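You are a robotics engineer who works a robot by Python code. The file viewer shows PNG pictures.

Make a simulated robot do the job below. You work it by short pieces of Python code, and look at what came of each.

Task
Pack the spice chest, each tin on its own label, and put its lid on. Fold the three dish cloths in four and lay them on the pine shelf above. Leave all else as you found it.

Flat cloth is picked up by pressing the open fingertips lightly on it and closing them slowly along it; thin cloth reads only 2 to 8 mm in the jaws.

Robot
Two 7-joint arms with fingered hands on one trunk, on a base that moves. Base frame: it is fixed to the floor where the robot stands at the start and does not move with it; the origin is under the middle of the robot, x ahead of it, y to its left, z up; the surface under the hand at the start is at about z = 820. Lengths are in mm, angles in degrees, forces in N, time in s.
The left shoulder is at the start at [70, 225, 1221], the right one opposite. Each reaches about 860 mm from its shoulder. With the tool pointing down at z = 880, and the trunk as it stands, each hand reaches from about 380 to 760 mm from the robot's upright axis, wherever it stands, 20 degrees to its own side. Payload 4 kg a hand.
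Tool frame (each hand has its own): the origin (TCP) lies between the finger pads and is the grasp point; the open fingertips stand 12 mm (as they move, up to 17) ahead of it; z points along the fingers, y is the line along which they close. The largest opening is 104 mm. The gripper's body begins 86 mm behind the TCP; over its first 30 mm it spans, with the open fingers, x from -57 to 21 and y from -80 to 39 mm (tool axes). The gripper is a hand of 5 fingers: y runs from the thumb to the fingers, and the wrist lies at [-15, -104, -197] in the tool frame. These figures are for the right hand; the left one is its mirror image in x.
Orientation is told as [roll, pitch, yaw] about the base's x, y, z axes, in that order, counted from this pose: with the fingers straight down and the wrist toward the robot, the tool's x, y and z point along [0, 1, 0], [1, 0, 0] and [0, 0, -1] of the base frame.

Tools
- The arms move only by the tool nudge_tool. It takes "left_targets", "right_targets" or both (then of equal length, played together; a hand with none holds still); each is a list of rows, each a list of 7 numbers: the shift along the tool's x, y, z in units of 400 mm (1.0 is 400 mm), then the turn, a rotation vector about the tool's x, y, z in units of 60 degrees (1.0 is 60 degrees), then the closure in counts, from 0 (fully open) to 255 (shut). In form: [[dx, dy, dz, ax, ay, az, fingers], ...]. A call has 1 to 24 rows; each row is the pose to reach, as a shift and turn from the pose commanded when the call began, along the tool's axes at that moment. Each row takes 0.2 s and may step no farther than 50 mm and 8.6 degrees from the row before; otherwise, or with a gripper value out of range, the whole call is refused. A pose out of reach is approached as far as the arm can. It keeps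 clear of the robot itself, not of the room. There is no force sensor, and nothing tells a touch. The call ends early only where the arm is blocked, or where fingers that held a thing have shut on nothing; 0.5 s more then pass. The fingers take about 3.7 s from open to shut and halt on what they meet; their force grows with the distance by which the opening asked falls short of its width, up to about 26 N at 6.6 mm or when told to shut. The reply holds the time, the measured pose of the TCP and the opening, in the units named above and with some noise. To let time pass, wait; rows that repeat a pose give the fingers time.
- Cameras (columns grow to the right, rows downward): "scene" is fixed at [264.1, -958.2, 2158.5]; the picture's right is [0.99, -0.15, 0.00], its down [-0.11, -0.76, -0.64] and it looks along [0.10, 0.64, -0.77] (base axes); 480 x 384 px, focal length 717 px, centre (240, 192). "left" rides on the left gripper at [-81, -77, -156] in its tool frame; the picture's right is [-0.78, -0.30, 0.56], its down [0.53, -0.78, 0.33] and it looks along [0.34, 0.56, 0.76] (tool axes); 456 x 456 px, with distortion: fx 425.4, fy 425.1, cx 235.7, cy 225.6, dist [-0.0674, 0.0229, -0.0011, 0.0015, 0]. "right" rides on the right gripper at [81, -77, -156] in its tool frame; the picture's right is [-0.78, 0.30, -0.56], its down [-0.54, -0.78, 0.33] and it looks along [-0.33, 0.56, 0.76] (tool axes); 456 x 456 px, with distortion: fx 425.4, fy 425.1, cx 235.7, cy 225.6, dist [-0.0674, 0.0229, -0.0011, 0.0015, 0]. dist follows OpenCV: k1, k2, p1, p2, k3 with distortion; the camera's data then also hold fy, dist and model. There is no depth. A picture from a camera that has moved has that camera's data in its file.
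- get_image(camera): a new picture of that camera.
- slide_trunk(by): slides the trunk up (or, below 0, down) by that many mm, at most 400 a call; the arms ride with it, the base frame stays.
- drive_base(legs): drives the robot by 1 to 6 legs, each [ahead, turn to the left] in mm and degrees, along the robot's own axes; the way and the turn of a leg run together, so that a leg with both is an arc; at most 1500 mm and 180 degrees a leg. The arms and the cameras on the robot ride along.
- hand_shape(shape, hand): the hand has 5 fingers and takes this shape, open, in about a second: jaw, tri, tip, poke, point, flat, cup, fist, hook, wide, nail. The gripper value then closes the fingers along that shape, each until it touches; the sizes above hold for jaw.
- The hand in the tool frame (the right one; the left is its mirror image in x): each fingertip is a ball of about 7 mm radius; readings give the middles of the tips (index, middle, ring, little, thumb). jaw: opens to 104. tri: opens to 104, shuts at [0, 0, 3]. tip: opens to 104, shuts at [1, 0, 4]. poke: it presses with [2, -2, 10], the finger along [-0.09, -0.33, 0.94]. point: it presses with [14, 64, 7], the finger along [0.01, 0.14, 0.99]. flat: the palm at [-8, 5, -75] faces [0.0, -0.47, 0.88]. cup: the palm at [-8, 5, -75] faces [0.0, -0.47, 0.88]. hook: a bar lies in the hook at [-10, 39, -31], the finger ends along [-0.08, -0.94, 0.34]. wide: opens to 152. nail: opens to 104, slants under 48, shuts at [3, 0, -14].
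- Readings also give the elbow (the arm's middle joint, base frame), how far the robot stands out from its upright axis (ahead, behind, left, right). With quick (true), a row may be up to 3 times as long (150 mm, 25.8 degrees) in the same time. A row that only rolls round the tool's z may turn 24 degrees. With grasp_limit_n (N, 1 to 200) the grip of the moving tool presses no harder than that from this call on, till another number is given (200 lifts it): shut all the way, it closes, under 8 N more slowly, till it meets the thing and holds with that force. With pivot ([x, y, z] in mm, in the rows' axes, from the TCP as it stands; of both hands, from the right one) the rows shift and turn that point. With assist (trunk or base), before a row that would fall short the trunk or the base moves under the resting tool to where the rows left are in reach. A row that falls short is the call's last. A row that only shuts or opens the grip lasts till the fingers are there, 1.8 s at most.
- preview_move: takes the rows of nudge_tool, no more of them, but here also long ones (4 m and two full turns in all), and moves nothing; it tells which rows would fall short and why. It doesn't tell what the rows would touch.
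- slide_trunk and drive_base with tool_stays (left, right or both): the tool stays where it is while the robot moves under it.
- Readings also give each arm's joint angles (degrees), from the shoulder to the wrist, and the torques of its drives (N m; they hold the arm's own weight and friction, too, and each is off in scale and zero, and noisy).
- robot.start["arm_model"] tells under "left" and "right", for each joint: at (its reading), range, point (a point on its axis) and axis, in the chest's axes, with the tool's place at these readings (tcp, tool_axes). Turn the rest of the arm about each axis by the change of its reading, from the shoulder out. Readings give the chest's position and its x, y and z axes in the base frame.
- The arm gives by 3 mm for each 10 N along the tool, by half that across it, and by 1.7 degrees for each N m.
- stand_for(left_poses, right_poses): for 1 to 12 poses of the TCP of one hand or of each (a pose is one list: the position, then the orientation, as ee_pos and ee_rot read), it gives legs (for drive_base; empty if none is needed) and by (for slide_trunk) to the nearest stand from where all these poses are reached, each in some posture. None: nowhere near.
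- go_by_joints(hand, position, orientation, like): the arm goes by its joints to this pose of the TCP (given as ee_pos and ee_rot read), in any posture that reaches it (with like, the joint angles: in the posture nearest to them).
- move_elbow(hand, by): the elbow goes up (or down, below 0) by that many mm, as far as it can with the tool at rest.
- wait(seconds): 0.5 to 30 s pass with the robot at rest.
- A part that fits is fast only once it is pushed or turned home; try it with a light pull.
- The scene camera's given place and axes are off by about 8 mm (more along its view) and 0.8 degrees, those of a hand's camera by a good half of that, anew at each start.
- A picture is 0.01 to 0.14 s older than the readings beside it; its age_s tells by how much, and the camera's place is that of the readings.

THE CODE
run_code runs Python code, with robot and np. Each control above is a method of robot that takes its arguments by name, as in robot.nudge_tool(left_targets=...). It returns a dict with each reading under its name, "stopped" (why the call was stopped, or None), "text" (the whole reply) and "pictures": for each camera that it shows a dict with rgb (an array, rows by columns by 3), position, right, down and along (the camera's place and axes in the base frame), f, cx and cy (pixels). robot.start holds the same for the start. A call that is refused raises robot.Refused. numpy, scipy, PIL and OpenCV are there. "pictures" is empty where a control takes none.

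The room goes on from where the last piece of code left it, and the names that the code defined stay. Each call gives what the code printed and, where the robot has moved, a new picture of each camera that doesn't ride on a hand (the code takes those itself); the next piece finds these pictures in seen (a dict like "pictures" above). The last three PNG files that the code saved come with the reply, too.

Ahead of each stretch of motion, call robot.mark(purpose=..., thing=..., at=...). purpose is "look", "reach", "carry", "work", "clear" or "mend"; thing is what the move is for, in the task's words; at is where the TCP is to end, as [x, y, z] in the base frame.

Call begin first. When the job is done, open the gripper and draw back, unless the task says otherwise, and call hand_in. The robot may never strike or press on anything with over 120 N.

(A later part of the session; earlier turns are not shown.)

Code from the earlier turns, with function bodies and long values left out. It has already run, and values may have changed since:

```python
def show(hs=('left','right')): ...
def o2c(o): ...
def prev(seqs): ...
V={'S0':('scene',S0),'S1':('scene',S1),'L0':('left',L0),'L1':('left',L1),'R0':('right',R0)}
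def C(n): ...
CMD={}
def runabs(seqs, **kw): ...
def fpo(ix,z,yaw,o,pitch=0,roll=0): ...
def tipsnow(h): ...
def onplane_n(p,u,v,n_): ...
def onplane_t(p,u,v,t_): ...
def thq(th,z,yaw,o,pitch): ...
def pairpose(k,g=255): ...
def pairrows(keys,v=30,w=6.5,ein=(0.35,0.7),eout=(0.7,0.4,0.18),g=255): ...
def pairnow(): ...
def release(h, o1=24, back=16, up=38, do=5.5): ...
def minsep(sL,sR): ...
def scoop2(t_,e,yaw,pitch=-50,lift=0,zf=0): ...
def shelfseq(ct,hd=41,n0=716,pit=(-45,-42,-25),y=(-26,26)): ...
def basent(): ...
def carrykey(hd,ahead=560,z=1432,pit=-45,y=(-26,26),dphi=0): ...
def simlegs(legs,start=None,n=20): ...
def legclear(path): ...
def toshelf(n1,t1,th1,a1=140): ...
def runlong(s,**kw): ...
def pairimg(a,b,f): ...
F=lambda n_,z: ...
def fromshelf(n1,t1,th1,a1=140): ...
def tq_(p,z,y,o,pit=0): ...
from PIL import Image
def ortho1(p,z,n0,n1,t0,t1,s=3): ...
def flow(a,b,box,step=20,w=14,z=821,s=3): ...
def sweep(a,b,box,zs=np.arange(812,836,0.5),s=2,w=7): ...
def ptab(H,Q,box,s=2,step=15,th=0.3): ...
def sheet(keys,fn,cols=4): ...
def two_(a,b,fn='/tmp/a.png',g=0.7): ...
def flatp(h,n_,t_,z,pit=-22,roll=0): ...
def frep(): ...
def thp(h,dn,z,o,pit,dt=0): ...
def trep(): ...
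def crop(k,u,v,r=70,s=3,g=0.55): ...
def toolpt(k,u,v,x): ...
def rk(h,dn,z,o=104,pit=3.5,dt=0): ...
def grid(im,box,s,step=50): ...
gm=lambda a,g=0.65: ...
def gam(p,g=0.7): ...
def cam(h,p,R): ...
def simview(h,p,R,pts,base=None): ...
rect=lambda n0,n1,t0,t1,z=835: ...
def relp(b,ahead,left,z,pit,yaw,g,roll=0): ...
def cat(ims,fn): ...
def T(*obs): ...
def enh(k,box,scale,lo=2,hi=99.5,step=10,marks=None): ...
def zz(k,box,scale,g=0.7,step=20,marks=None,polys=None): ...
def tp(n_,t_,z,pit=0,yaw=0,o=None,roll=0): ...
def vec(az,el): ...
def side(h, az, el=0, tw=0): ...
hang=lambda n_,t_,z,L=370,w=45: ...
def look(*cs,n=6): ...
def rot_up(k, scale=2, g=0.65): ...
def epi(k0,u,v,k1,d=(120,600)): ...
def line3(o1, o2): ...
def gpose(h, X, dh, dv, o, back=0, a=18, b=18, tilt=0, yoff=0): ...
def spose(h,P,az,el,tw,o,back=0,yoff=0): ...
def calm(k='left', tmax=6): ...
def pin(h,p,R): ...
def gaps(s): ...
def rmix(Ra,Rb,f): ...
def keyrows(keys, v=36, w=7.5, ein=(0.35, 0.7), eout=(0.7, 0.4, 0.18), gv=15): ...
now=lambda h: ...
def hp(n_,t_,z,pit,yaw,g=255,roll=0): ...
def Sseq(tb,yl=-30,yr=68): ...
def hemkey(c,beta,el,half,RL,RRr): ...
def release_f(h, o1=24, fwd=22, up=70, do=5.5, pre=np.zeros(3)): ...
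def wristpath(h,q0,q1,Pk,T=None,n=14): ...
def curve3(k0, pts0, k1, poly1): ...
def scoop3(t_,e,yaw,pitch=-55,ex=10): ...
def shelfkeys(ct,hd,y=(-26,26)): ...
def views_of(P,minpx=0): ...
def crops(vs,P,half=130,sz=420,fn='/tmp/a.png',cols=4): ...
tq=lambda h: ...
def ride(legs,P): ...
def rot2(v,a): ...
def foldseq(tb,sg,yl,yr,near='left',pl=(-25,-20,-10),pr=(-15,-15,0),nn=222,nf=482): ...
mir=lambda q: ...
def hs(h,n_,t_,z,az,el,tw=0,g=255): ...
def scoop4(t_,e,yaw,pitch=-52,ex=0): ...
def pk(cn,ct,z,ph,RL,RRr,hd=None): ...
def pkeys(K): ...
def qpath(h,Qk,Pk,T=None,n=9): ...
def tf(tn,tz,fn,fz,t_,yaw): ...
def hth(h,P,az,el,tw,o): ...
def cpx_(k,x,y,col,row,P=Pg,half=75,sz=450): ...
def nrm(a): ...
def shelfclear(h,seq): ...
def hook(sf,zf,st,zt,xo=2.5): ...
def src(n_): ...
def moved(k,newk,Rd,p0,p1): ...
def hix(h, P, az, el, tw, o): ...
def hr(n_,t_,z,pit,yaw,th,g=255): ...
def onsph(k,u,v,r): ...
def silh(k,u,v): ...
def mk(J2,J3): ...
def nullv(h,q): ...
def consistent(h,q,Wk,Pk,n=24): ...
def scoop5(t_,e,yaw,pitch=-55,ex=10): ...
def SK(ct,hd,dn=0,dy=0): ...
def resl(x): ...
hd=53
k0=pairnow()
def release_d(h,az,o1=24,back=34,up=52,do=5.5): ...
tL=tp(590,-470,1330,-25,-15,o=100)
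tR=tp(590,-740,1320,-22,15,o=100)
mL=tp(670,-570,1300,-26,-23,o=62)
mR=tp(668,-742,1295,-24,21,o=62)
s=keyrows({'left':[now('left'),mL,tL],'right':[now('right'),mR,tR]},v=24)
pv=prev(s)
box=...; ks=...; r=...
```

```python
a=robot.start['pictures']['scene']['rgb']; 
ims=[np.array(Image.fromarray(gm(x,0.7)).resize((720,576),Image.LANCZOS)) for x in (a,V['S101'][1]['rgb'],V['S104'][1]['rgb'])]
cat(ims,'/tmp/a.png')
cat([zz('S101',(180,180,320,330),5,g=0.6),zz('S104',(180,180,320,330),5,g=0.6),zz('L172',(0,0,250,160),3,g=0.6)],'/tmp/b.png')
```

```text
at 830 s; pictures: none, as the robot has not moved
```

View /tmp/a.png

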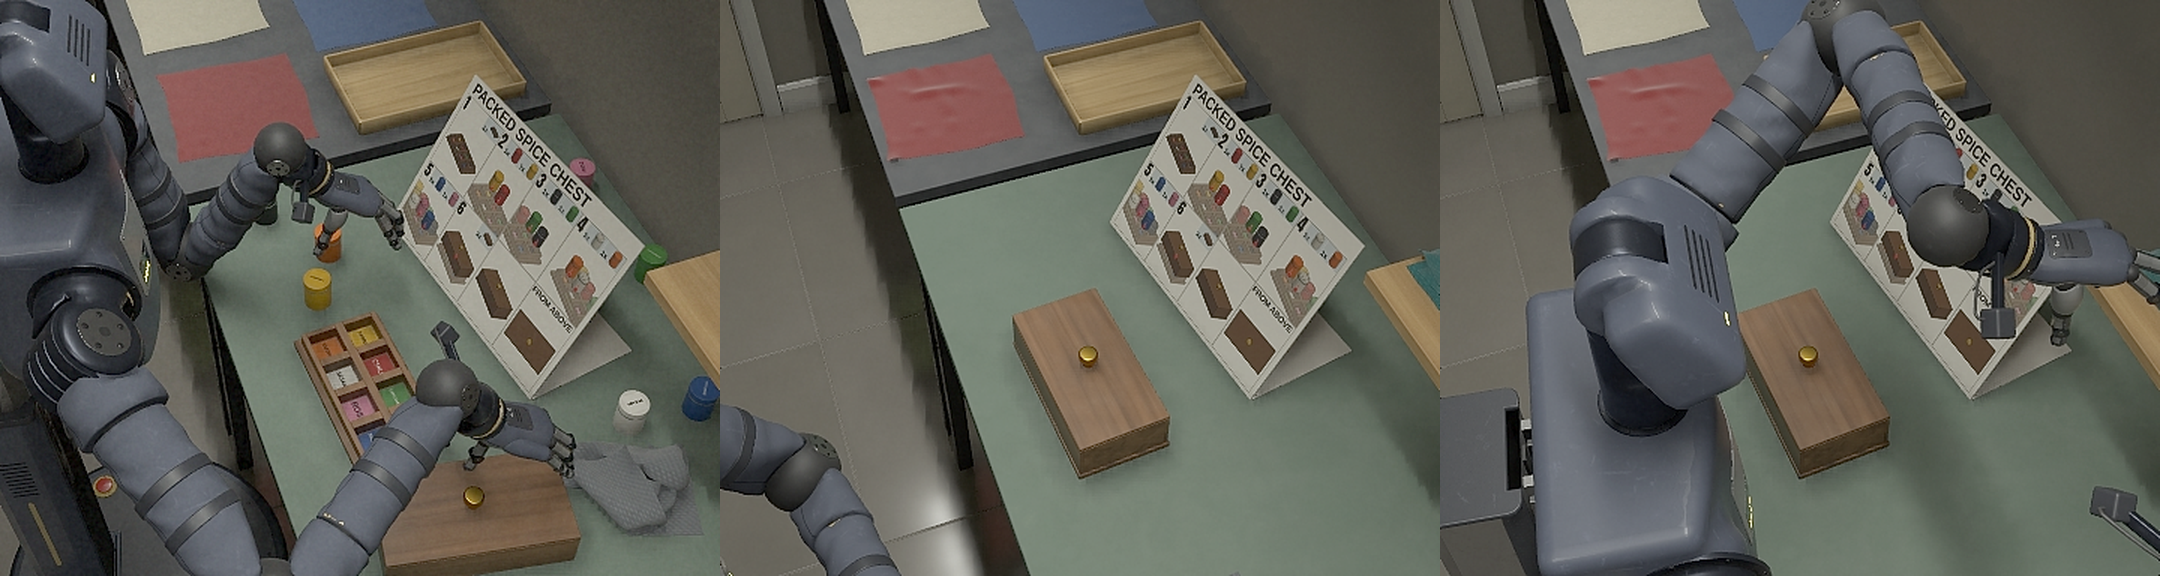

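View /tmp/b.png

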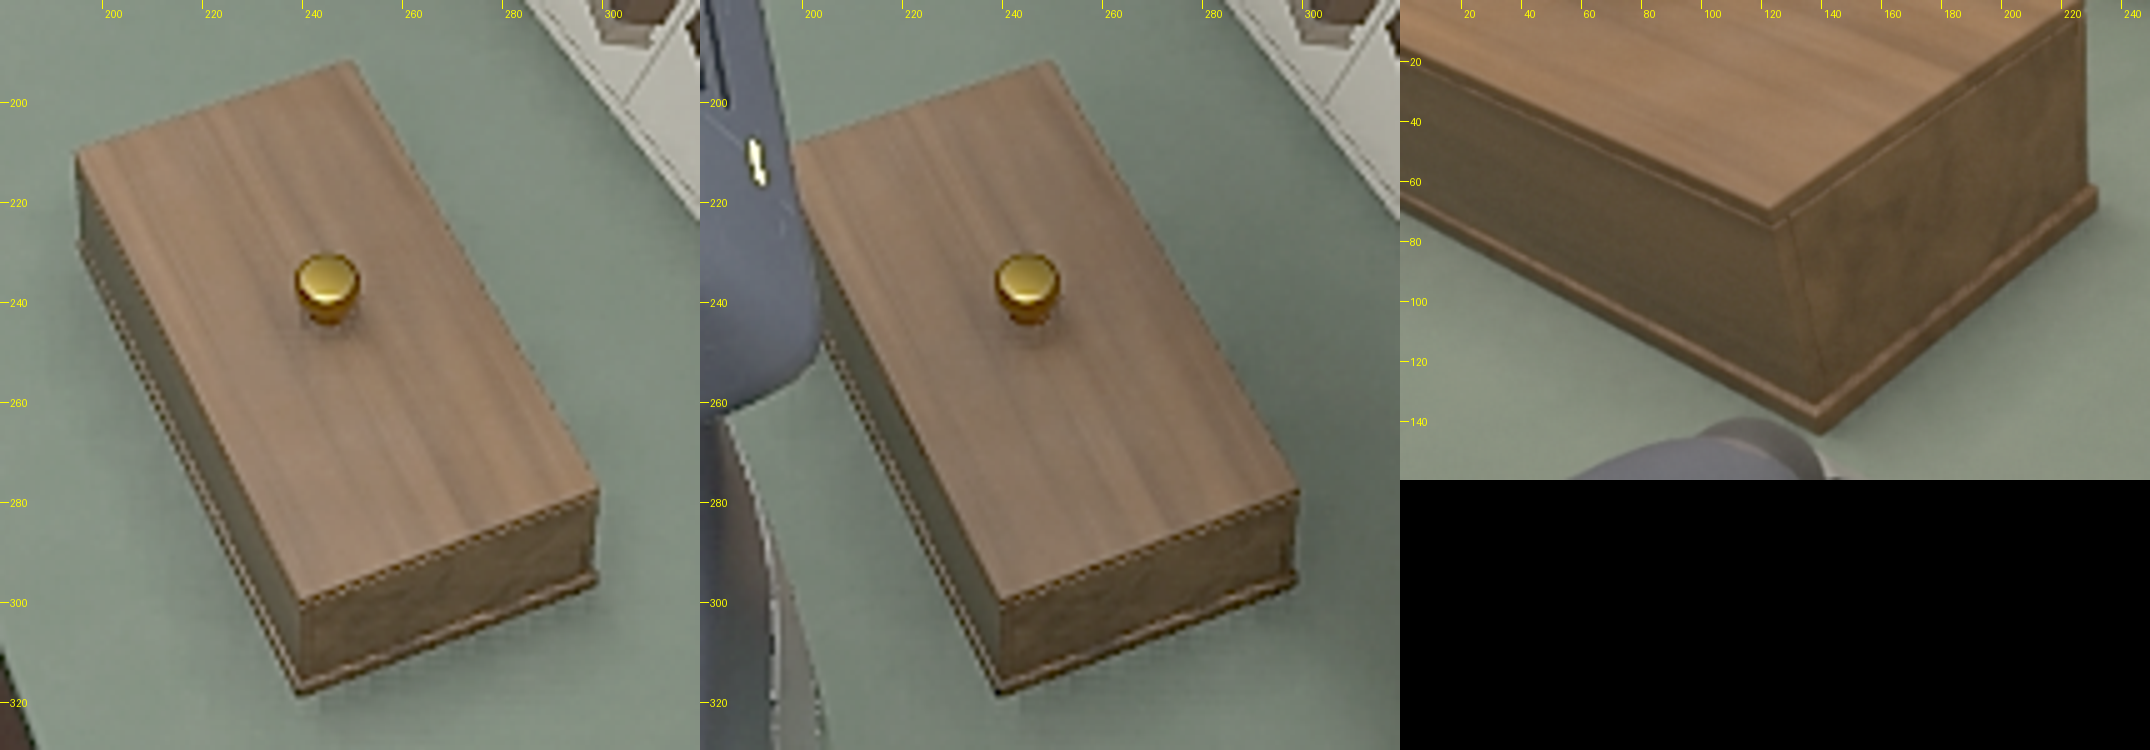

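Request:
hand_in()

```text
Handed in.
```

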